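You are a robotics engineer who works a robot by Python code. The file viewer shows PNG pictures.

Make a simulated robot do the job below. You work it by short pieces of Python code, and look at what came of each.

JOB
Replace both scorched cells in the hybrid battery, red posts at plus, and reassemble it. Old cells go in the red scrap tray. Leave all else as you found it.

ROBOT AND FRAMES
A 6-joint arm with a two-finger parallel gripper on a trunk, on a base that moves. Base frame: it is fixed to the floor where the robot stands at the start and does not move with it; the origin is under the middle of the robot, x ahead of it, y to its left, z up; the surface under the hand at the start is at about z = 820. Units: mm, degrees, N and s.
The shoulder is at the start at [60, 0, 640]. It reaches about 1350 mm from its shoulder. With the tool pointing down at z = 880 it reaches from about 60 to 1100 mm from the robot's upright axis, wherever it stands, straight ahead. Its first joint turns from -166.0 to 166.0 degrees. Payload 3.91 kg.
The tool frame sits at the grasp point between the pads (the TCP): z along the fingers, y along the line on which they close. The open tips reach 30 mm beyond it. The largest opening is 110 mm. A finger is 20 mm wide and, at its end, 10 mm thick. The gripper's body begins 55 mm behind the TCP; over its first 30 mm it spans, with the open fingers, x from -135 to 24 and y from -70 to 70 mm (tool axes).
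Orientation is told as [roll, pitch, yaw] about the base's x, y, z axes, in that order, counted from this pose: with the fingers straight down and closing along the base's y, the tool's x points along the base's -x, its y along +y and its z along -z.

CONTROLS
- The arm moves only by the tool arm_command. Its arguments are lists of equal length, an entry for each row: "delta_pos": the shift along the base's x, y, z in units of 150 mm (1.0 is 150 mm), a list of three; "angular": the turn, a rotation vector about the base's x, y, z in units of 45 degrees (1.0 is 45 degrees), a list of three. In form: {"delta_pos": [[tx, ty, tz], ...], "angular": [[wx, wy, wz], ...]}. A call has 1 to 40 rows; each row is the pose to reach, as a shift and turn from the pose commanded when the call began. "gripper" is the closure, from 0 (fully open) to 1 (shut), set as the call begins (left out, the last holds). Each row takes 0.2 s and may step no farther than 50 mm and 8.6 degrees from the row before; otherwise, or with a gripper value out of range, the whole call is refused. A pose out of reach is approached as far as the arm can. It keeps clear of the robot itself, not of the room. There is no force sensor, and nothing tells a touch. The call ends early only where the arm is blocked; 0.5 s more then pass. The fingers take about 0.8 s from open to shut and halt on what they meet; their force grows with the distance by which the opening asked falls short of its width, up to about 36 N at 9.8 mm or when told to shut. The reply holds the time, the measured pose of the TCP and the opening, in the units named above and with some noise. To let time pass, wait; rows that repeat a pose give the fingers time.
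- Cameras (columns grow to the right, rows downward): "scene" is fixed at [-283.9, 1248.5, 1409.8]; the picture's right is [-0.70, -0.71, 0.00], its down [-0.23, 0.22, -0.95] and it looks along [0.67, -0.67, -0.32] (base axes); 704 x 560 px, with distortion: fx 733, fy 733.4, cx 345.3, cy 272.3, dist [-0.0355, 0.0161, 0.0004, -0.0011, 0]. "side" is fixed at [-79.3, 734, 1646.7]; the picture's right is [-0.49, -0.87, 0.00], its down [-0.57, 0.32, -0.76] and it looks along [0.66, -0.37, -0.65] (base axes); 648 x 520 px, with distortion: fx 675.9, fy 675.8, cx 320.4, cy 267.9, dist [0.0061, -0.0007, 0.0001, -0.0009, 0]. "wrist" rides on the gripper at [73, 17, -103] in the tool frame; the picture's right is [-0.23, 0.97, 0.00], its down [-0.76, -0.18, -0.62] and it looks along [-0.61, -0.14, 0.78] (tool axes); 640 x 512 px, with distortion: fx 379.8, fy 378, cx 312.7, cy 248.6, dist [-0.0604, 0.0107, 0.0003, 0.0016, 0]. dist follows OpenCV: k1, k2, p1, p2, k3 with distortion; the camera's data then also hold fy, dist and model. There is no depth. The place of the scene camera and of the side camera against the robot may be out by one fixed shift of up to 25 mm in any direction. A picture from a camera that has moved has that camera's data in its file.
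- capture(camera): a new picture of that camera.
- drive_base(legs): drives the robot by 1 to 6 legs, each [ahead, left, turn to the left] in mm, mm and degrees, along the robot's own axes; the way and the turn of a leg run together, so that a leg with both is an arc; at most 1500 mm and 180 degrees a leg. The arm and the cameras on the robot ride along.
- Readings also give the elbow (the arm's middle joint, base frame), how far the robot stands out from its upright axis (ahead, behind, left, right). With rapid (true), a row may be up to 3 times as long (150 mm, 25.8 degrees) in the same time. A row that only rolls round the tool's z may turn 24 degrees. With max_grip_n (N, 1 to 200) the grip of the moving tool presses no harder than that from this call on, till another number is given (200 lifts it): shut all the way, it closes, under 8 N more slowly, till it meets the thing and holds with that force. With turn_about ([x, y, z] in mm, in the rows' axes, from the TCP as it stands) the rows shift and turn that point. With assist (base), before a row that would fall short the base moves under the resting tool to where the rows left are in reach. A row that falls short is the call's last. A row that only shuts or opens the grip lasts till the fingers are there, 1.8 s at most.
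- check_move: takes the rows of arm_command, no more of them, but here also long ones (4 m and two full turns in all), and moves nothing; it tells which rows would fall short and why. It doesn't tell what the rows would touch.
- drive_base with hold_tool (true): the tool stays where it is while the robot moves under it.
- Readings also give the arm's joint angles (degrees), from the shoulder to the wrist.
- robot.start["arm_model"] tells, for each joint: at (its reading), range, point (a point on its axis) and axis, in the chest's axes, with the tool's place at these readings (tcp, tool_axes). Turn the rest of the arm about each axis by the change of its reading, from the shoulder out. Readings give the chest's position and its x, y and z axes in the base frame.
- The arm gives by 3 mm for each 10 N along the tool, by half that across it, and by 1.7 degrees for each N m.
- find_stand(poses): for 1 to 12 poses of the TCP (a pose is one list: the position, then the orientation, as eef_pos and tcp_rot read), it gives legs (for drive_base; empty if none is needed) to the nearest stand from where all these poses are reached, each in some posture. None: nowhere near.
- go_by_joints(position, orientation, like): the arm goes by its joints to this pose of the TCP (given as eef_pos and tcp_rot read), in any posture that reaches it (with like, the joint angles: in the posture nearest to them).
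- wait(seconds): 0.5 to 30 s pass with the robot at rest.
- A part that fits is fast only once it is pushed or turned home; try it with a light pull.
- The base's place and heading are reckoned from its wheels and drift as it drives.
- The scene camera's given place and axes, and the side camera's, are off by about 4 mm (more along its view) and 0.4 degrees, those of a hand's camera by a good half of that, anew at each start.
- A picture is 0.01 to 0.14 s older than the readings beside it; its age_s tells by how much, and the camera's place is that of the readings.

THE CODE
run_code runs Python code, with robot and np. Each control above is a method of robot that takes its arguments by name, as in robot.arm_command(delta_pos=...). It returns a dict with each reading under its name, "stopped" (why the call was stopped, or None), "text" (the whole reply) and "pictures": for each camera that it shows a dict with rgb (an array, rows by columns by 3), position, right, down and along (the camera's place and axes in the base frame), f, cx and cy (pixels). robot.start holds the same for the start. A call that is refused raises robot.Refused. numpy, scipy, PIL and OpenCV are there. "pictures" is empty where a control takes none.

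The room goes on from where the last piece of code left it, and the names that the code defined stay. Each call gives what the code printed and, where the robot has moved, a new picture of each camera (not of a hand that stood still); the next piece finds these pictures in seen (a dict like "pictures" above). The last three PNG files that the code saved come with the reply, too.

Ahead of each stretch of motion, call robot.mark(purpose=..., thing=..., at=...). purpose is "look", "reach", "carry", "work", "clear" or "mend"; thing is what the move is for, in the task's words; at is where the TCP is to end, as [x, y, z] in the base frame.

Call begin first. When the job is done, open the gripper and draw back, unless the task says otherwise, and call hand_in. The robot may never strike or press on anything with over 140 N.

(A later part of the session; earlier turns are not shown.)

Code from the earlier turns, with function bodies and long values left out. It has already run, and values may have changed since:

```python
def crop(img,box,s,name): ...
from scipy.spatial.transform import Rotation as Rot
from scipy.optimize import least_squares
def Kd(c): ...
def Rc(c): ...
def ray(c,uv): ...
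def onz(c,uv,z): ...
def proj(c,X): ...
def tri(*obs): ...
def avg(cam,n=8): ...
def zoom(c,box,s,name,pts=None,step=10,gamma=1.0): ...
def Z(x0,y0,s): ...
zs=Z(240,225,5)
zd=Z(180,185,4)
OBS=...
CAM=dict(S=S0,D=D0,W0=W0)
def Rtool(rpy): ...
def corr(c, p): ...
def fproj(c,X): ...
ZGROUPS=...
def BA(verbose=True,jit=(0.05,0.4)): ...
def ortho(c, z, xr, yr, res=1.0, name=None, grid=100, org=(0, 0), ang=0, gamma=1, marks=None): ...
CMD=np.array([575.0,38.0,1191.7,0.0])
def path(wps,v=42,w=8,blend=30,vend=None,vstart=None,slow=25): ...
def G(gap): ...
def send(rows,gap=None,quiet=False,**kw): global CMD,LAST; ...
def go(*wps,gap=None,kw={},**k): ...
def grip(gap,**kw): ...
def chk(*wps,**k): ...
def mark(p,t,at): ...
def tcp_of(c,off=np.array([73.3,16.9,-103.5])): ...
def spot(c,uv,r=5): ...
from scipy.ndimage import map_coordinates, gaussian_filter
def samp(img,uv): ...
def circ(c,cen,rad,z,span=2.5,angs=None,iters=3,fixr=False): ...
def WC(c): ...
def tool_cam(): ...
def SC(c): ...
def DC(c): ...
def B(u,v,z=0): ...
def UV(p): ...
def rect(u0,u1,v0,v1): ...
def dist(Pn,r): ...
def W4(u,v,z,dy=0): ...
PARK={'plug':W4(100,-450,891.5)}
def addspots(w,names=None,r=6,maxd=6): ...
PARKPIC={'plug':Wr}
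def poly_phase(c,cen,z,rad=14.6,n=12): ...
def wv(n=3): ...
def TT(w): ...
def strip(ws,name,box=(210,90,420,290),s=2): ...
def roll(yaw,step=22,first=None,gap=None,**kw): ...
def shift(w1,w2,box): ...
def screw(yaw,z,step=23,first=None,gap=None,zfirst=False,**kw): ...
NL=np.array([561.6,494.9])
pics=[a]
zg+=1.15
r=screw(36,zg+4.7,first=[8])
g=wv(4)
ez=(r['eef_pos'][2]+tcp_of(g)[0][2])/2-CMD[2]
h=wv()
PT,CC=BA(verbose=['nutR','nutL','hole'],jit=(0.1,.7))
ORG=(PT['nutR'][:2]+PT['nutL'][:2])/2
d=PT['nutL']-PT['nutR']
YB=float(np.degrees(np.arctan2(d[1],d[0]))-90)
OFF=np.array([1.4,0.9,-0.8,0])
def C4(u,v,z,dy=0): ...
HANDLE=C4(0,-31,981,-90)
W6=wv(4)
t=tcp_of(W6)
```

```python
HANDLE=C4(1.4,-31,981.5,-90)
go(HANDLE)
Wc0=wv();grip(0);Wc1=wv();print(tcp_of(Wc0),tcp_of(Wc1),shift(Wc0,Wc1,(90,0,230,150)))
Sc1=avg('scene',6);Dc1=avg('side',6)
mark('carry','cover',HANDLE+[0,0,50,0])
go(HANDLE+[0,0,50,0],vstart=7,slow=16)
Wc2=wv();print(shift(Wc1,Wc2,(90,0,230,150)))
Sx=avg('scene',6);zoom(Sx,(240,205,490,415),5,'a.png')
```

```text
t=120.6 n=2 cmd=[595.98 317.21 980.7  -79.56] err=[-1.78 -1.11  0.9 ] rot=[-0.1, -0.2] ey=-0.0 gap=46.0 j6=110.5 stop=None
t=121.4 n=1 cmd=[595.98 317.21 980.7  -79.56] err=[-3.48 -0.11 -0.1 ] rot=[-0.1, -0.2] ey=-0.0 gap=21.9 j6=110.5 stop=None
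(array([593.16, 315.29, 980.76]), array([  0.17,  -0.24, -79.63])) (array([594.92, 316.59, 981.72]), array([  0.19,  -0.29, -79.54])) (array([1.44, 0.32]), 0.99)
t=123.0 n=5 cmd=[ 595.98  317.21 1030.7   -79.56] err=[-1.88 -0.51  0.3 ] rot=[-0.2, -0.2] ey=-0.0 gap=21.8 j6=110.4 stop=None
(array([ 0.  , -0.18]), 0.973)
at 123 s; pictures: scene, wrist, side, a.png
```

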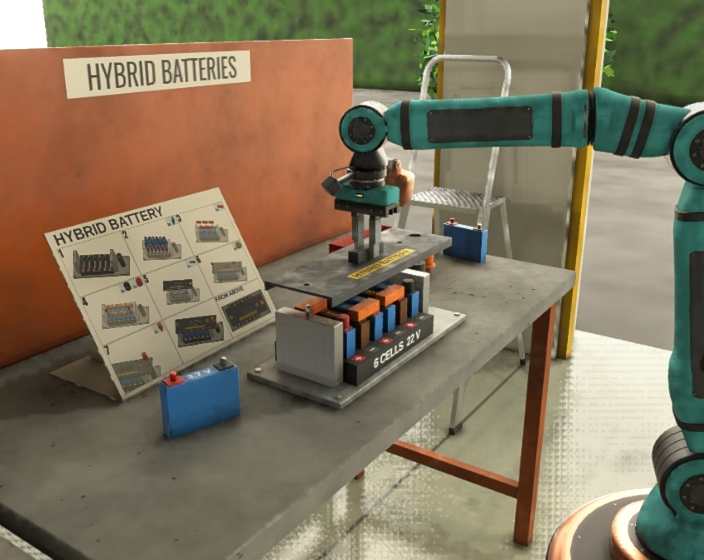

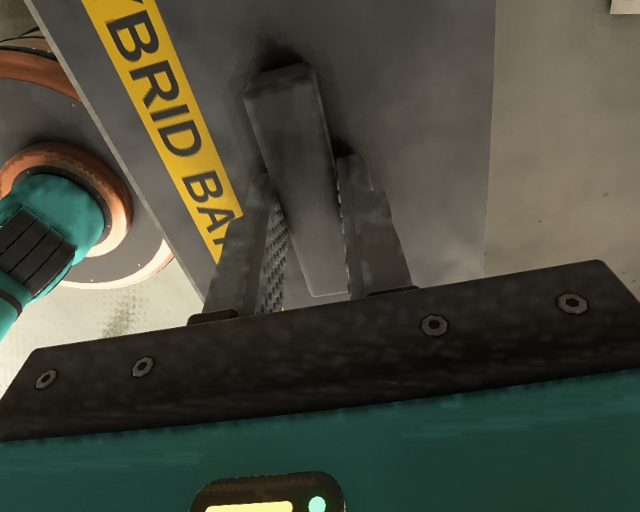

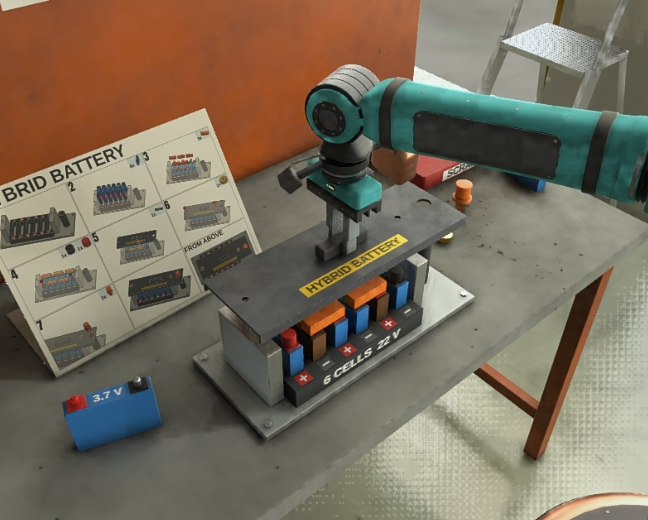

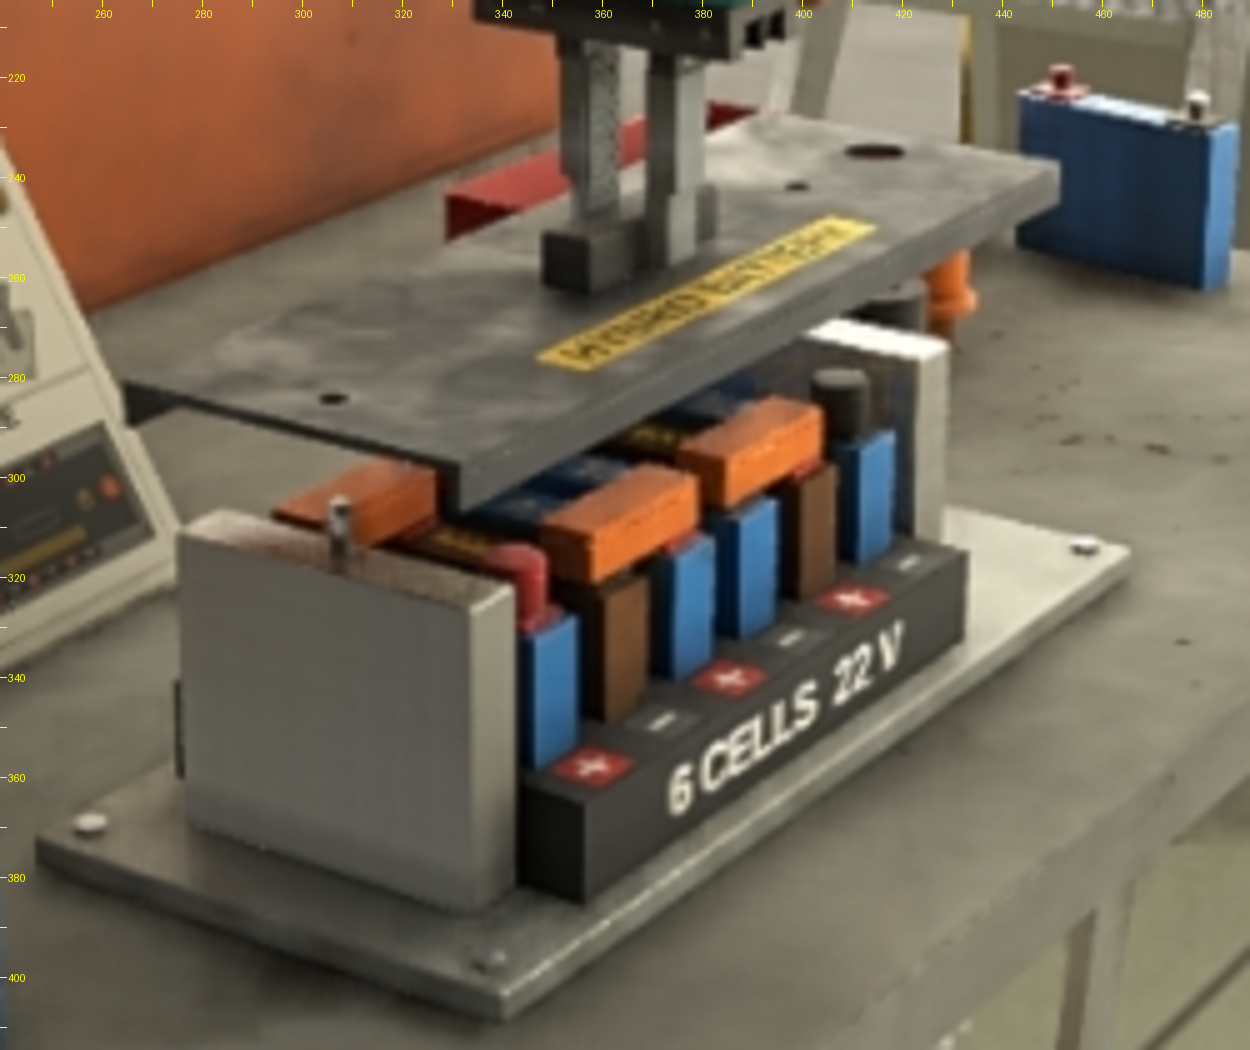

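```python
Sc2=Sx;Dc2=avg('side',6)
z6=Z(240,205,5);c=SC(Sx);p=onz(c,z6(461,462),997.5);print(UV(p))
o,v=ray(c,z6(461,512));tt=np.linalg.norm((p-o)[:2])/np.linalg.norm(v[:2]);zb=(o+v*tt)[2];print('skirt',997.5-zb)
zc=980.7-(947.5-(997.5-zb)-818.5);print(zc)
PARK['cover']=C4(-85,-488,0,-90);PARK['cover'][2]=zc
mark('carry','cover',PARK['cover'])
go(C4(-85,-488,1028,-90),PARK['cover'],v=36,blend=45,vend=6,slow=10)
Wc3=wv();print(tcp_of(Wc3),shift(Wc1,Wc3,(90,0,230,150)))
```

```text
[-65.75 172.   997.5 ]
skirt 17.022961759632494
868.7229617596325
t=127.5 n=20 cmd=[ 593.8  -147.88  868.72  -79.56] err=[-0.3  -1.22  0.78] rot=[-0.1, -0.3] ey=-0.0 gap=21.9 j6=64.0 stop=None
(array([ 593.85, -149.14,  868.97]), array([  0.24,  -0.27, -79.57])) (array([ 0.06, -0.23]), 0.973)
at 127 s; pictures: scene, wrist, side
```

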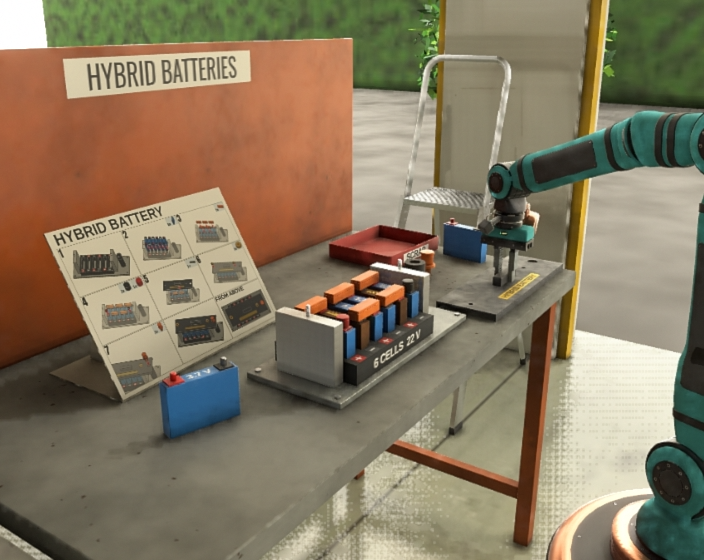

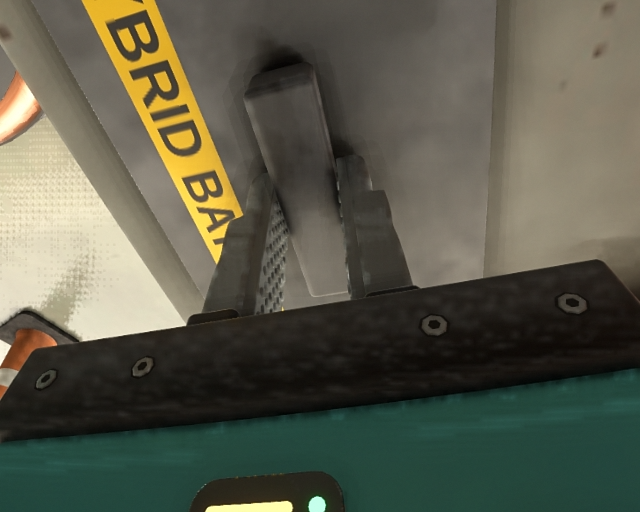

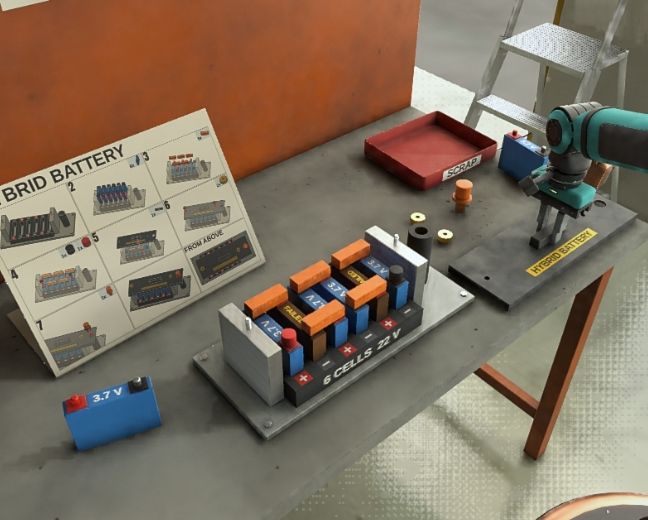

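```python
PARK['cover'][2]-=1.5
go(PARK['cover'])
mark('clear','cover',PARK['cover']+[0,0,80,0])
grip(40)
PARKPIC['cover']=wv();print(shift(Wc1,PARKPIC['cover'],(90,0,230,150)))
S1=avg('scene',10);D1=avg('side',10)
zoom(D1,(215,215,440,400),6,'a.png');zoom(S1,(270,250,440,370),7,'b.png')
```

```text
t=127.9 n=1 cmd=[ 593.8  -147.88  867.22  -79.56] err=[-0.4  -1.02  2.28] rot=[-0.1, -0.3] ey=-0.0 gap=21.9 j6=64.0 stop=None
t=129.0 n=1 cmd=[ 593.8  -147.88  867.22  -79.56] err=[-0.8  -1.32 -1.12] rot=[-0.2, -0.2] ey=0.1 gap=39.5 j6=64.0 stop=None
(array([-2.27,  2.42]), 0.965)
at 129 s; pictures: scene, wrist, side, a.png, b.png
```

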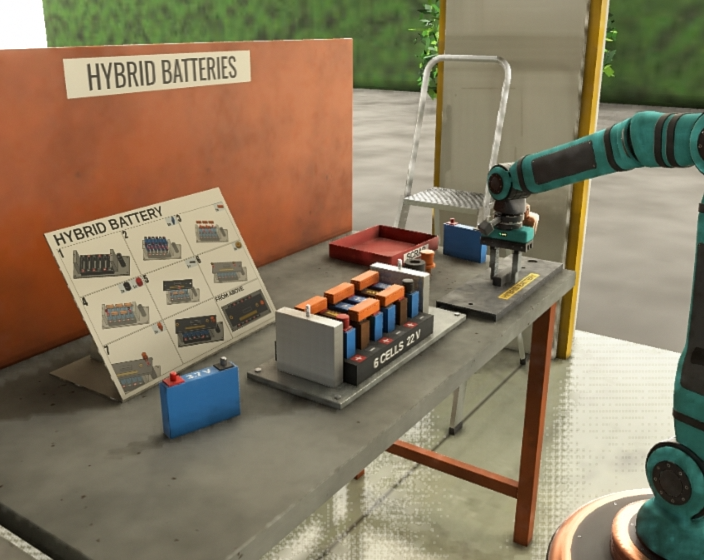

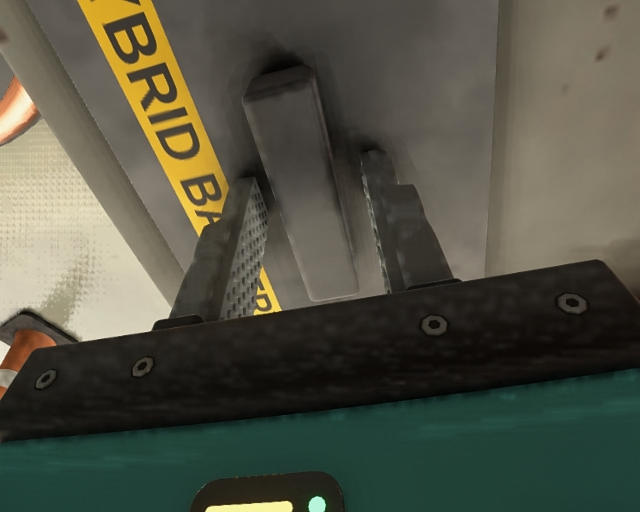

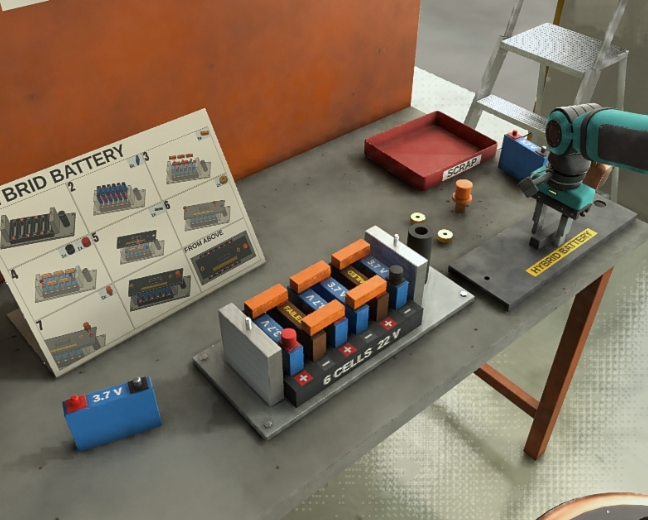

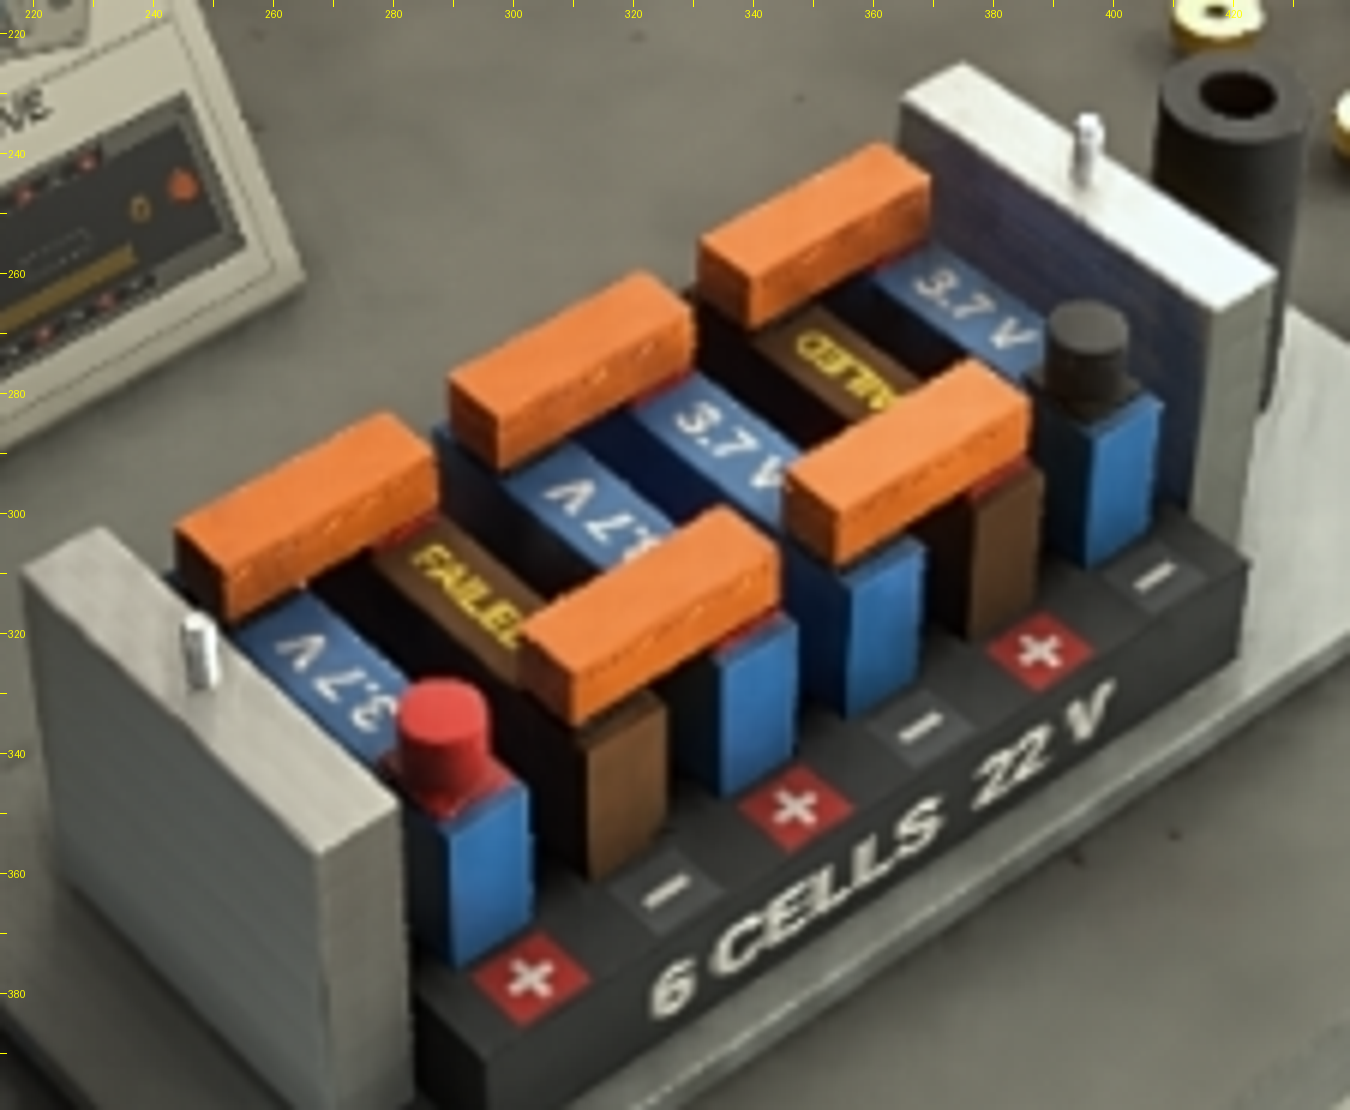

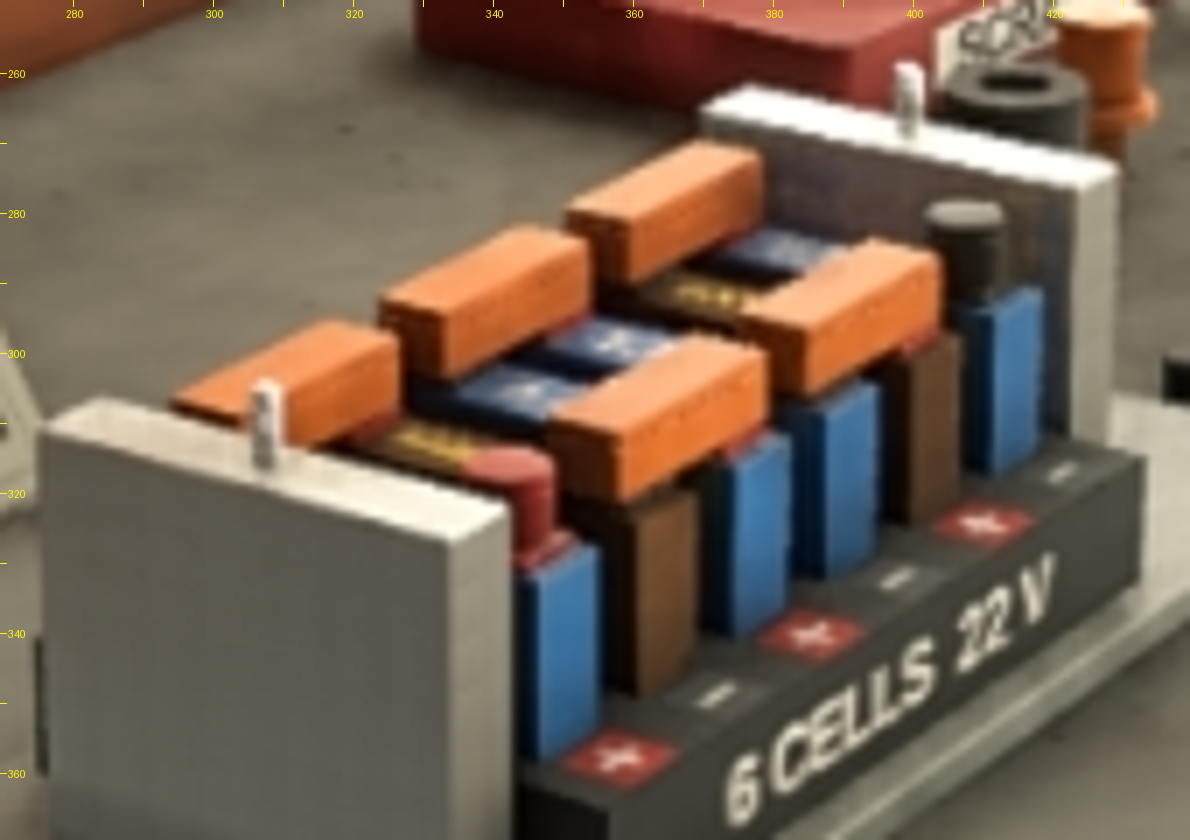

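```python
da=Z(215,215,6);sa=Z(270,250,7)
new={
'studL':dict(S=sa(266,384),D=da(198,621)),'studR':dict(S=sa(909,66),D=da(1088,120)),
'sock':dict(S=sa(1014,81),D=da(1238,93)),
'F23_LB':dict(S=sa(548,413),D=da(520,622)),'F23_LF':dict(S=sa(620,431),D=da(574,673)),'F23_RF':dict(S=sa(768,348),D=da(780,551)),'F23_RB':dict(S=sa(701,333),D=da(722,503)),
'F23_LFb':dict(S=sa(620,503),D=da(577,727)),
'F45_LB':dict(S=sa(739,314),D=da(783,469)),'F45_LF':dict(S=sa(806,330),D=da(839,516)),'F45_RF':dict(S=sa(941,253),D=da(1031,402)),'F45_RB':dict(S=sa(877,238),D=da(973,357)),
'B12_LB':dict(S=sa(170,401),D=da(173,529)),'B12_RF':dict(S=sa(399,334),D=da(437,456)),'B12_RB':dict(S=sa(330,318),D=da(386,410)),
'B56_LB':dict(S=sa(566,207),D=da(697,241)),'B56_LF':dict(S=sa(630,219),D=da(749,281)),'B56_RF':dict(S=sa(763,152),D=da(931,179)),'B56_RB':dict(S=sa(702,139),D=da(881,139)),
'c2_LF':dict(S=sa(636,520),D=da(587,740)),'c2_RF':dict(S=sa(697,492),D=da(667,702)),
'c1_LF':dict(S=sa(539,575),D=da(450,826)),'c1_RF':dict(S=sa(598,545),D=da(529,786)),
'c6_LF':dict(S=sa(992,311),D=da(1094,432)),'c6_RF':dict(S=sa(1043,289),D=da(1162,399)),
'wallL_F':dict(S=sa(450,544),D=da(320,851)),'wallL_F2':dict(S=sa(508,507),D=da(398,803)),
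'capR':dict(S=sa(509,462),D=da(443,706)),
}
for k,o in new.items():
    X,e=tri((SC(S1),o['S']),(DC(D1),o['D']));print(k,UV(X),e)
```

```text
studL [ -0.46 150.53 963.19] [0.3, 0.3]
studR [   0.59 -149.75  963.44] [0.2, 0.2]
sock [   0.79 -212.13  942.09] [0.1, 0.1]
F23_LB [-31.1   76.78 938.69] [0.0, 0.0]
F23_LF [-53.63  78.1  939.42] [0.1, 0.1]
F23_RF [-54.92  12.17 940.72] [0.1, 0.1]
F23_RB [-33.13  11.56 940.36] [0.9, 0.9]
F23_LFb [-53.48  77.42 919.94] [0.3, 0.3]
F45_LB [-31.29 -10.37 938.17] [0.4, 0.4]
F45_LF [-53.09  -9.44 938.43] [0.2, 0.2]
F45_RF [-54.49 -75.94 940.07] [0.2, 0.2]
F45_RB [-33.05 -76.48 940.26] [0.7, 0.7]
B12_LB [ 51.55 123.25 938.37] [0.0, 0.0]
B12_RF [ 29.25  56.21 939.93] [0.4, 0.4]
B12_RB [ 52.53  54.95 938.99] [0.3, 0.3]
B56_LB [ 52.53 -52.95 938.6 ] [0.2, 0.2]
B56_LF [ 30.04 -51.79 939.76] [0.2, 0.2]
B56_RF [  29.89 -119.41  940.32] [0.0, 0.0]
B56_RB [  52.43 -121.67  939.46] [0.4, 0.4]
c2_LF [-56.39  75.84 915.91] [0.5, 0.5]
c2_RF [-59.14  52.28 915.94] [0.4, 0.4]
c1_LF [-57.98 120.13 917.34] [0.4, 0.4]
c1_RF [-59.98  97.45 917.55] [0.2, 0.2]
c6_LF [-56.84 -99.81 916.74] [0.2, 0.2]
c6_RF [ -59.28 -123.55  916.51] [0.4, 0.4]
wallL_F [-60.98 160.34 940.15] [0.1, 0.1]
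wallL_F2 [-62.08 138.31 942.09] [0.0, 0.0]
capR [-41.84 109.16 939.03] [0.1, 0.1]
at 129 s; pictures: none, as the robot has not moved
```

```python
OFF=np.array([2.2,1.0,-0.3,0])
LK={'B56':(42,-88),'F45':(-42,-44),'F23':(-42,44),'B12':(42,88)}
LP={'B56':(222,-255),'F45':(160,-255),'F23':(222,-165),'B12':(160,-165)}
NAME={'B56':'link of cells 5 and 6','F45':'link of cells 4 and 5','F23':'link of cells 2 and 3','B12':'link of cells 1 and 2'}
u,v=LK['B56']
mark('reach',NAME['B56'],C4(u,v,951.5,-90))
p=PARK['cover'].copy();p[2]=1020
go(p,C4(u,v,1020,-90),C4(u,v,982,-90),blend=[90,30],gap=42)
W7=wv(4);CAM['W7']=W7;t=tcp_of(W7);print(t,UV(t[0]))
ortho(WC(W7),939.5,(-70,80),(-170,-20),.15,'a.png',grid=10,org=ORG,ang=YB,gamma=.7)
```

```text
t=133.5 n=16 cmd=[647.04 268.61 981.7  -79.56] err=[-1.94  0.59 -0.1 ] rot=[-0.2, -0.1] ey=0.1 gap=41.6 j6=104.3 stop=None
(array([647.71, 269.32, 983.31]), array([ -0.  ,  -0.24, -79.43])) [ 45.13 -86.83 983.31]
at 134 s; pictures: scene, wrist, side, a.png
```

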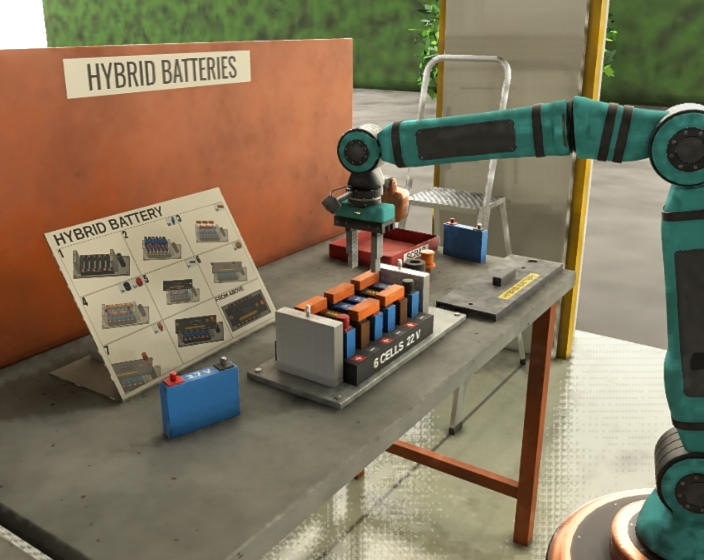

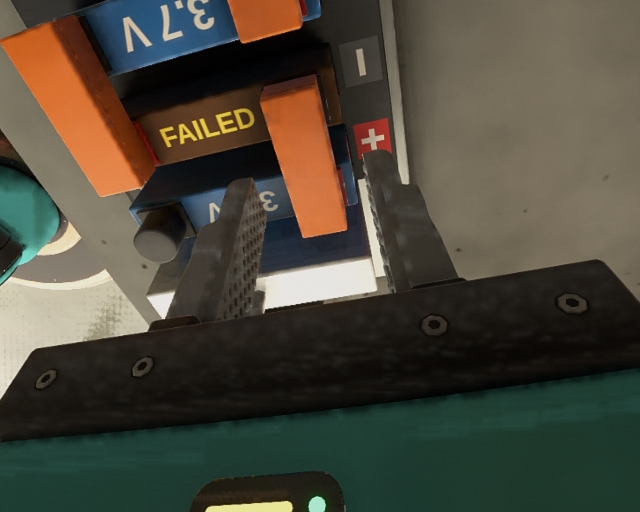

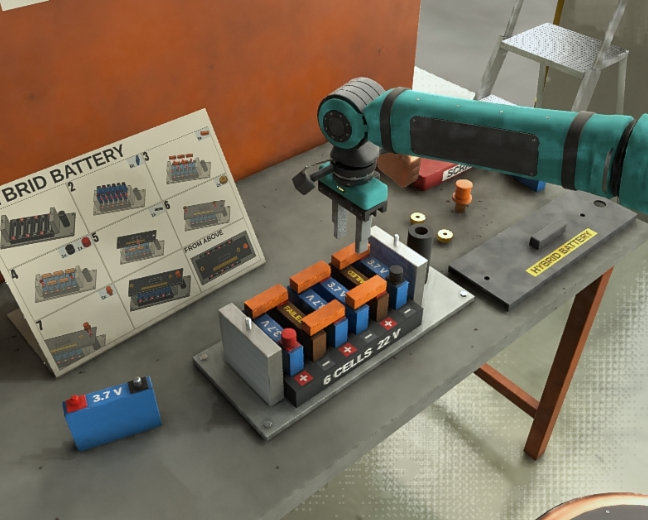

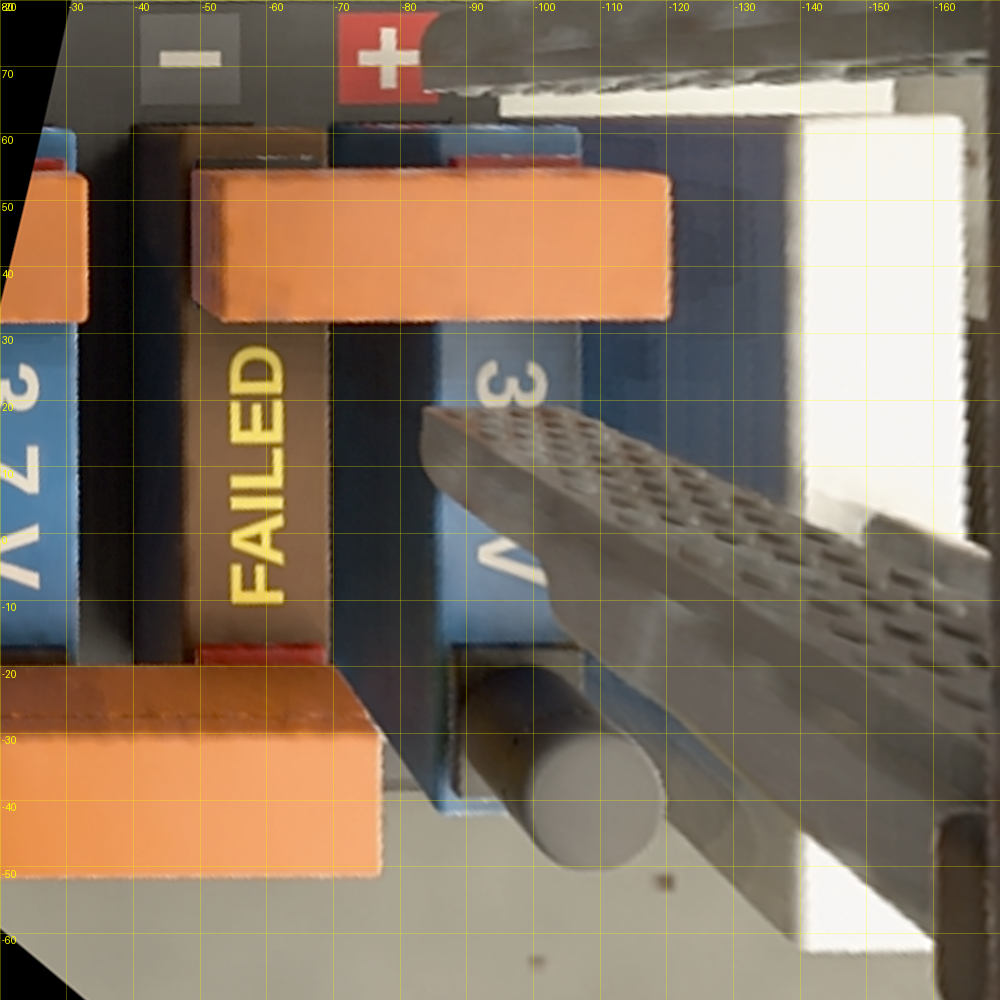

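```python
GR={};REF={}
GR['B56']=C4(u-1.1,v+.3,951.5,-90)
go(GR['B56'])
a=wv();grip(0);b=wv();REF['B56']=b
print(shift(a,b,(140,90,255,150)))
mark('work',NAME['B56'],GR['B56']+[0,0,35,0])
go(GR['B56']+[0,0,35,0],vstart=5,slow=18)
c=wv(4);strip([a,b,c],'a.png',box=(200,60,420,300),s=2)
Sx=avg('scene',6);zoom(Sx,(330,235,420,310),9,'b.png')
```

```text
t=134.4 n=2 cmd=[645.9  268.7  951.2  -79.56] err=[-0.9 -0.1  1.2] rot=[-0.2, -0.1] ey=0.1 gap=41.6 j6=104.3 stop=None
t=134.9 n=1 cmd=[645.9  268.7  951.2  -79.56] err=[-1.  -0.1  0.9] rot=[-0.1, 0.0] ey=0.1 gap=21.2 j6=104.3 stop=None
(array([0.26, 0.67]), 0.985)
t=136.5 n=5 cmd=[645.9  268.7  986.2  -79.56] err=[-0.4  2.2 -0.3] rot=[-0.2, -0.1] ey=0.1 gap=20.9 j6=104.4 stop=None
at 137 s; pictures: scene, wrist, side, a.png, b.png
```

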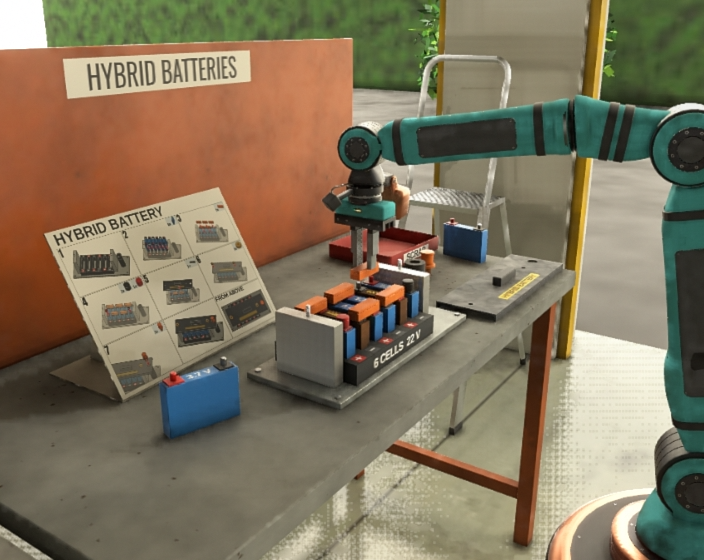

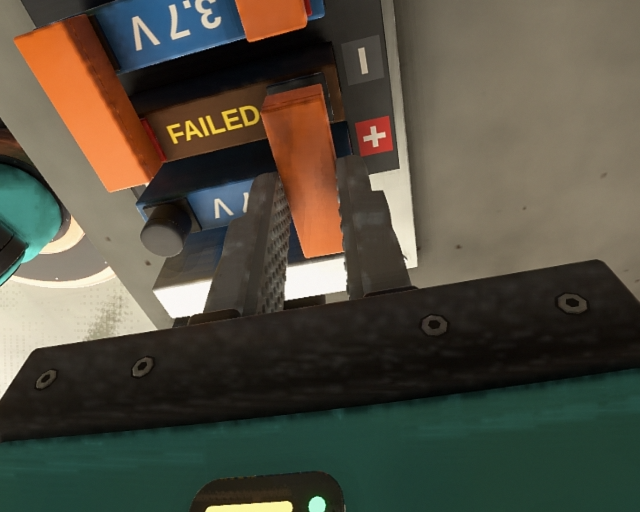

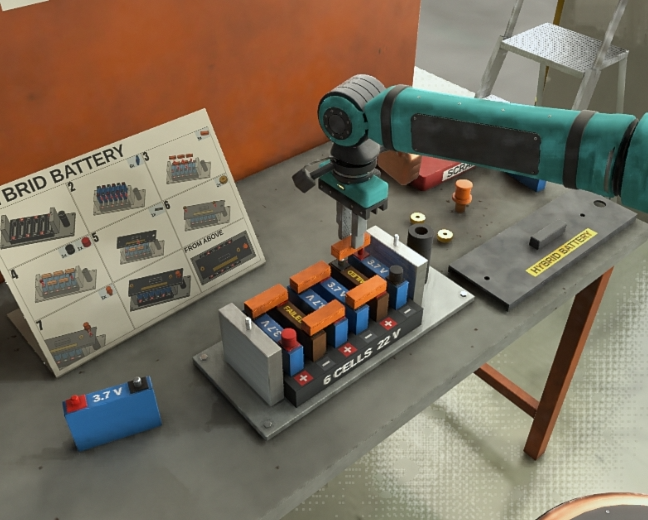

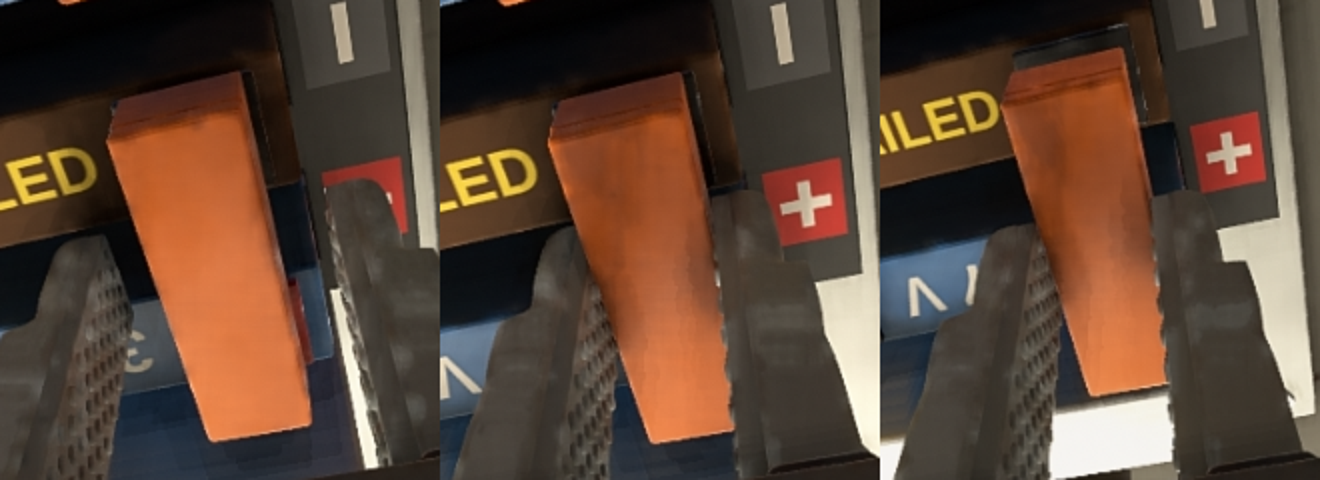

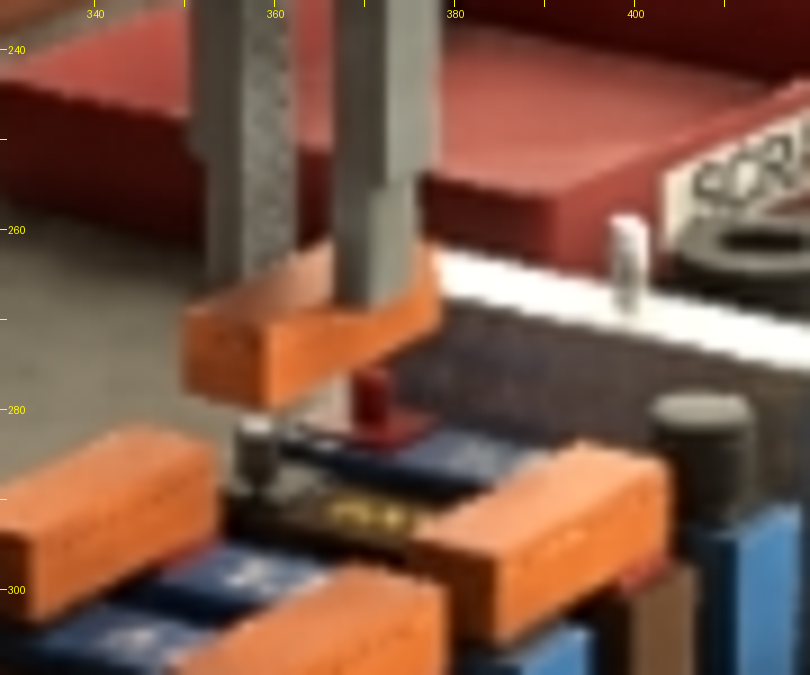

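```python
cL=c
def edgefit(c,segs,span=3.0,n=14):
    # segs: list of (P0,P1) 3D; returns for each the measured image points near the projected segment
    out=[]
    for P0,P1 in segs:
        uv=fproj(c,np.linspace(P0,P1,n));d=uv[-1]-uv[0];d/=np.linalg.norm(d);nn=np.array([-d[1],d[0]]);E=[]
        for q in uv:
            s=np.linspace(-span,span,int(span*8)+1)
            im=sum(samp(c['rgb'],q+s[:,None]*nn+k*d) for k in(-1,0,1))
            g=np.linalg.norm(np.gradient(gaussian_filter(im,(2,0)),axis=0),axis=1);E.append(q+s[g.argmax()]*nn)
        out.append(np.array(E))
    return out
zoom(b,(240,70,360,300),5,'a.png');zoom(cL,(240,70,360,300),5,'b.png')
```

```text
at 137 s; pictures: a.png, b.png
```

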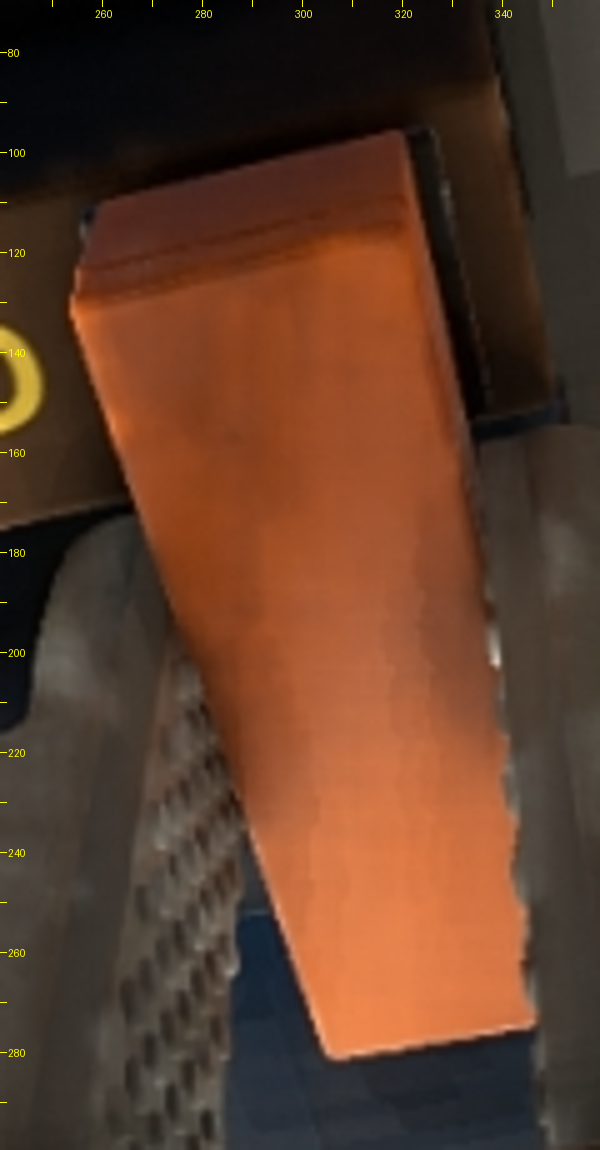

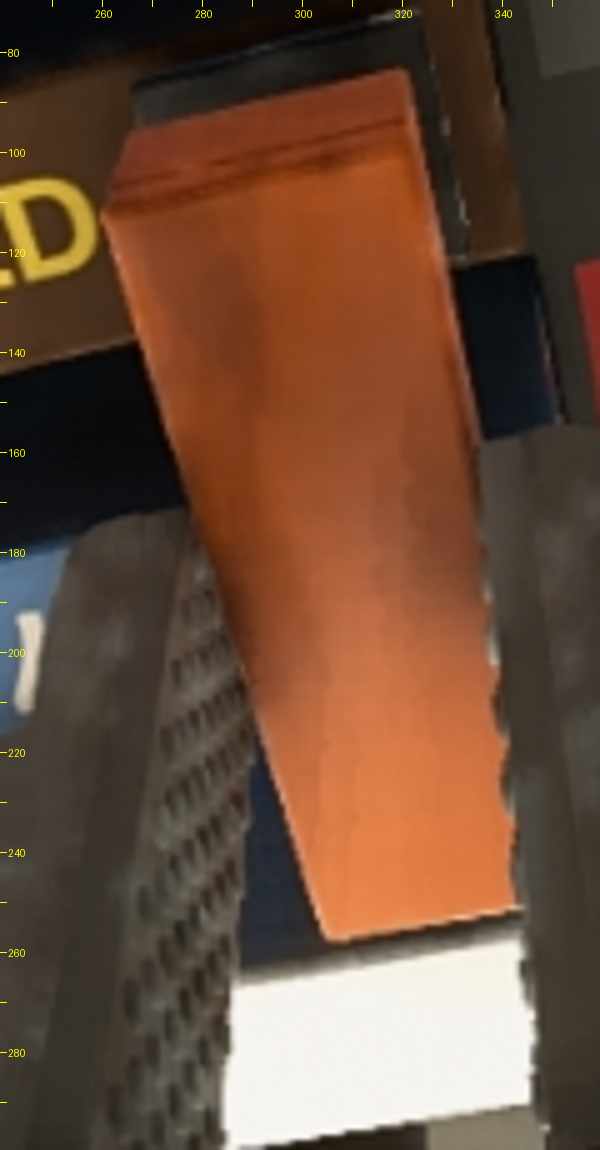

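```python
z7=Z(240,70,5);TC=tool_cam()
def linkpose(px,L=33.,Wd=11.,H=20.):
    M=np.array([[L,-Wd,0],[L,Wd,0],[-L,-Wd,0],[L,-Wd,H],[L,Wd,H]])
    def f(p):
        R=Rot.from_euler('yz',p[3:5],degrees=True).as_matrix();return (fproj(TC,M@R.T+p[:3])-np.array(px)).ravel()
    s=least_squares(f,[0,0,15,0,0]);return s.x,np.round(s.fun,1)
print(linkpose([z7(70,308),z7(416,232),z7(326,1062),z7(97,203),z7(404,129)]))
print(linkpose([z7(103,214),z7(417,148),z7(326,943),z7(130,130),z7(407,67)]))
```

```text
(array([ 0.5 , -0.36, 12.06,  0.24, -0.15]), array([-0.9,  0.7, -0.5, -0.5, -0.2, -0.2,  0.9, -0. ,  0.8, -0.1]))
(array([ 0.72, -0.24, 27.56, -0.58,  0.47]), array([-0.5,  0.6, -0.2, -0.6, -0.3, -0.3,  0.2,  0.4,  0.9, -0.1]))
at 137 s; pictures: none, as the robot has not moved
```

```python
pu,pv=LP['B56'];PARK['B56']=C4(pu,pv,866.3,-90)
mark('carry',NAME['B56'],PARK['B56'])
go(C4(u+15,v,1012,-90),C4(pu,pv,1005,-90),PARK['B56'],v=30,blend=[20,60],vstart=8,vend=6,slow=10)
h=wv();print(shift(cL,h,(255,100,330,200)))
mark('clear',NAME['B56'],C4(pu,pv,950,-90))
grip(42)
PARKPIC['B56']=wv()
u,v=LK['F45']
mark('reach',NAME['F45'],C4(u,v,949.5,-90))
go(C4(pu,pv,1015,-90),C4(u,v,1015,-90),C4(u,v,982,-90),blend=[70,25])
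W8=wv(4);CAM['W8']=W8;t=tcp_of(W8);print(t,UV(t[0]))
strip([h,PARKPIC['B56']],'b.png',box=(200,60,420,300),s=2)
ortho(WC(W8),939.5,(-90,60),(-120,30),.15,'a.png',grid=10,org=ORG,ang=YB,gamma=.7)
```

```text
t=140.3 n=17 cmd=[854.31 136.98 866.   -79.56] err=[-1.81 -1.48  0.6 ] rot=[-0.3, 0.0] ey=0.1 gap=20.8 j6=89.4 stop=None
(array([1.85, 9.31]), 0.751)
t=140.8 n=1 cmd=[854.31 136.98 866.   -79.56] err=[-0.91 -0.28  0.1 ] rot=[-0.3, 0.0] ey=0.1 gap=41.8 j6=89.3 stop=None
t=144.1 n=14 cmd=[556.46 296.66 981.7  -79.56] err=[-0.96  0.84  0.6 ] rot=[-0.3, -0.1] ey=0.1 gap=41.8 j6=110.6 stop=None
(array([555.4 , 296.73, 981.24]), array([ -0.08,  -0.17, -79.61])) [-40.68 -43.16 981.24]
at 144 s; pictures: scene, wrist, side, b.png, a.png
```

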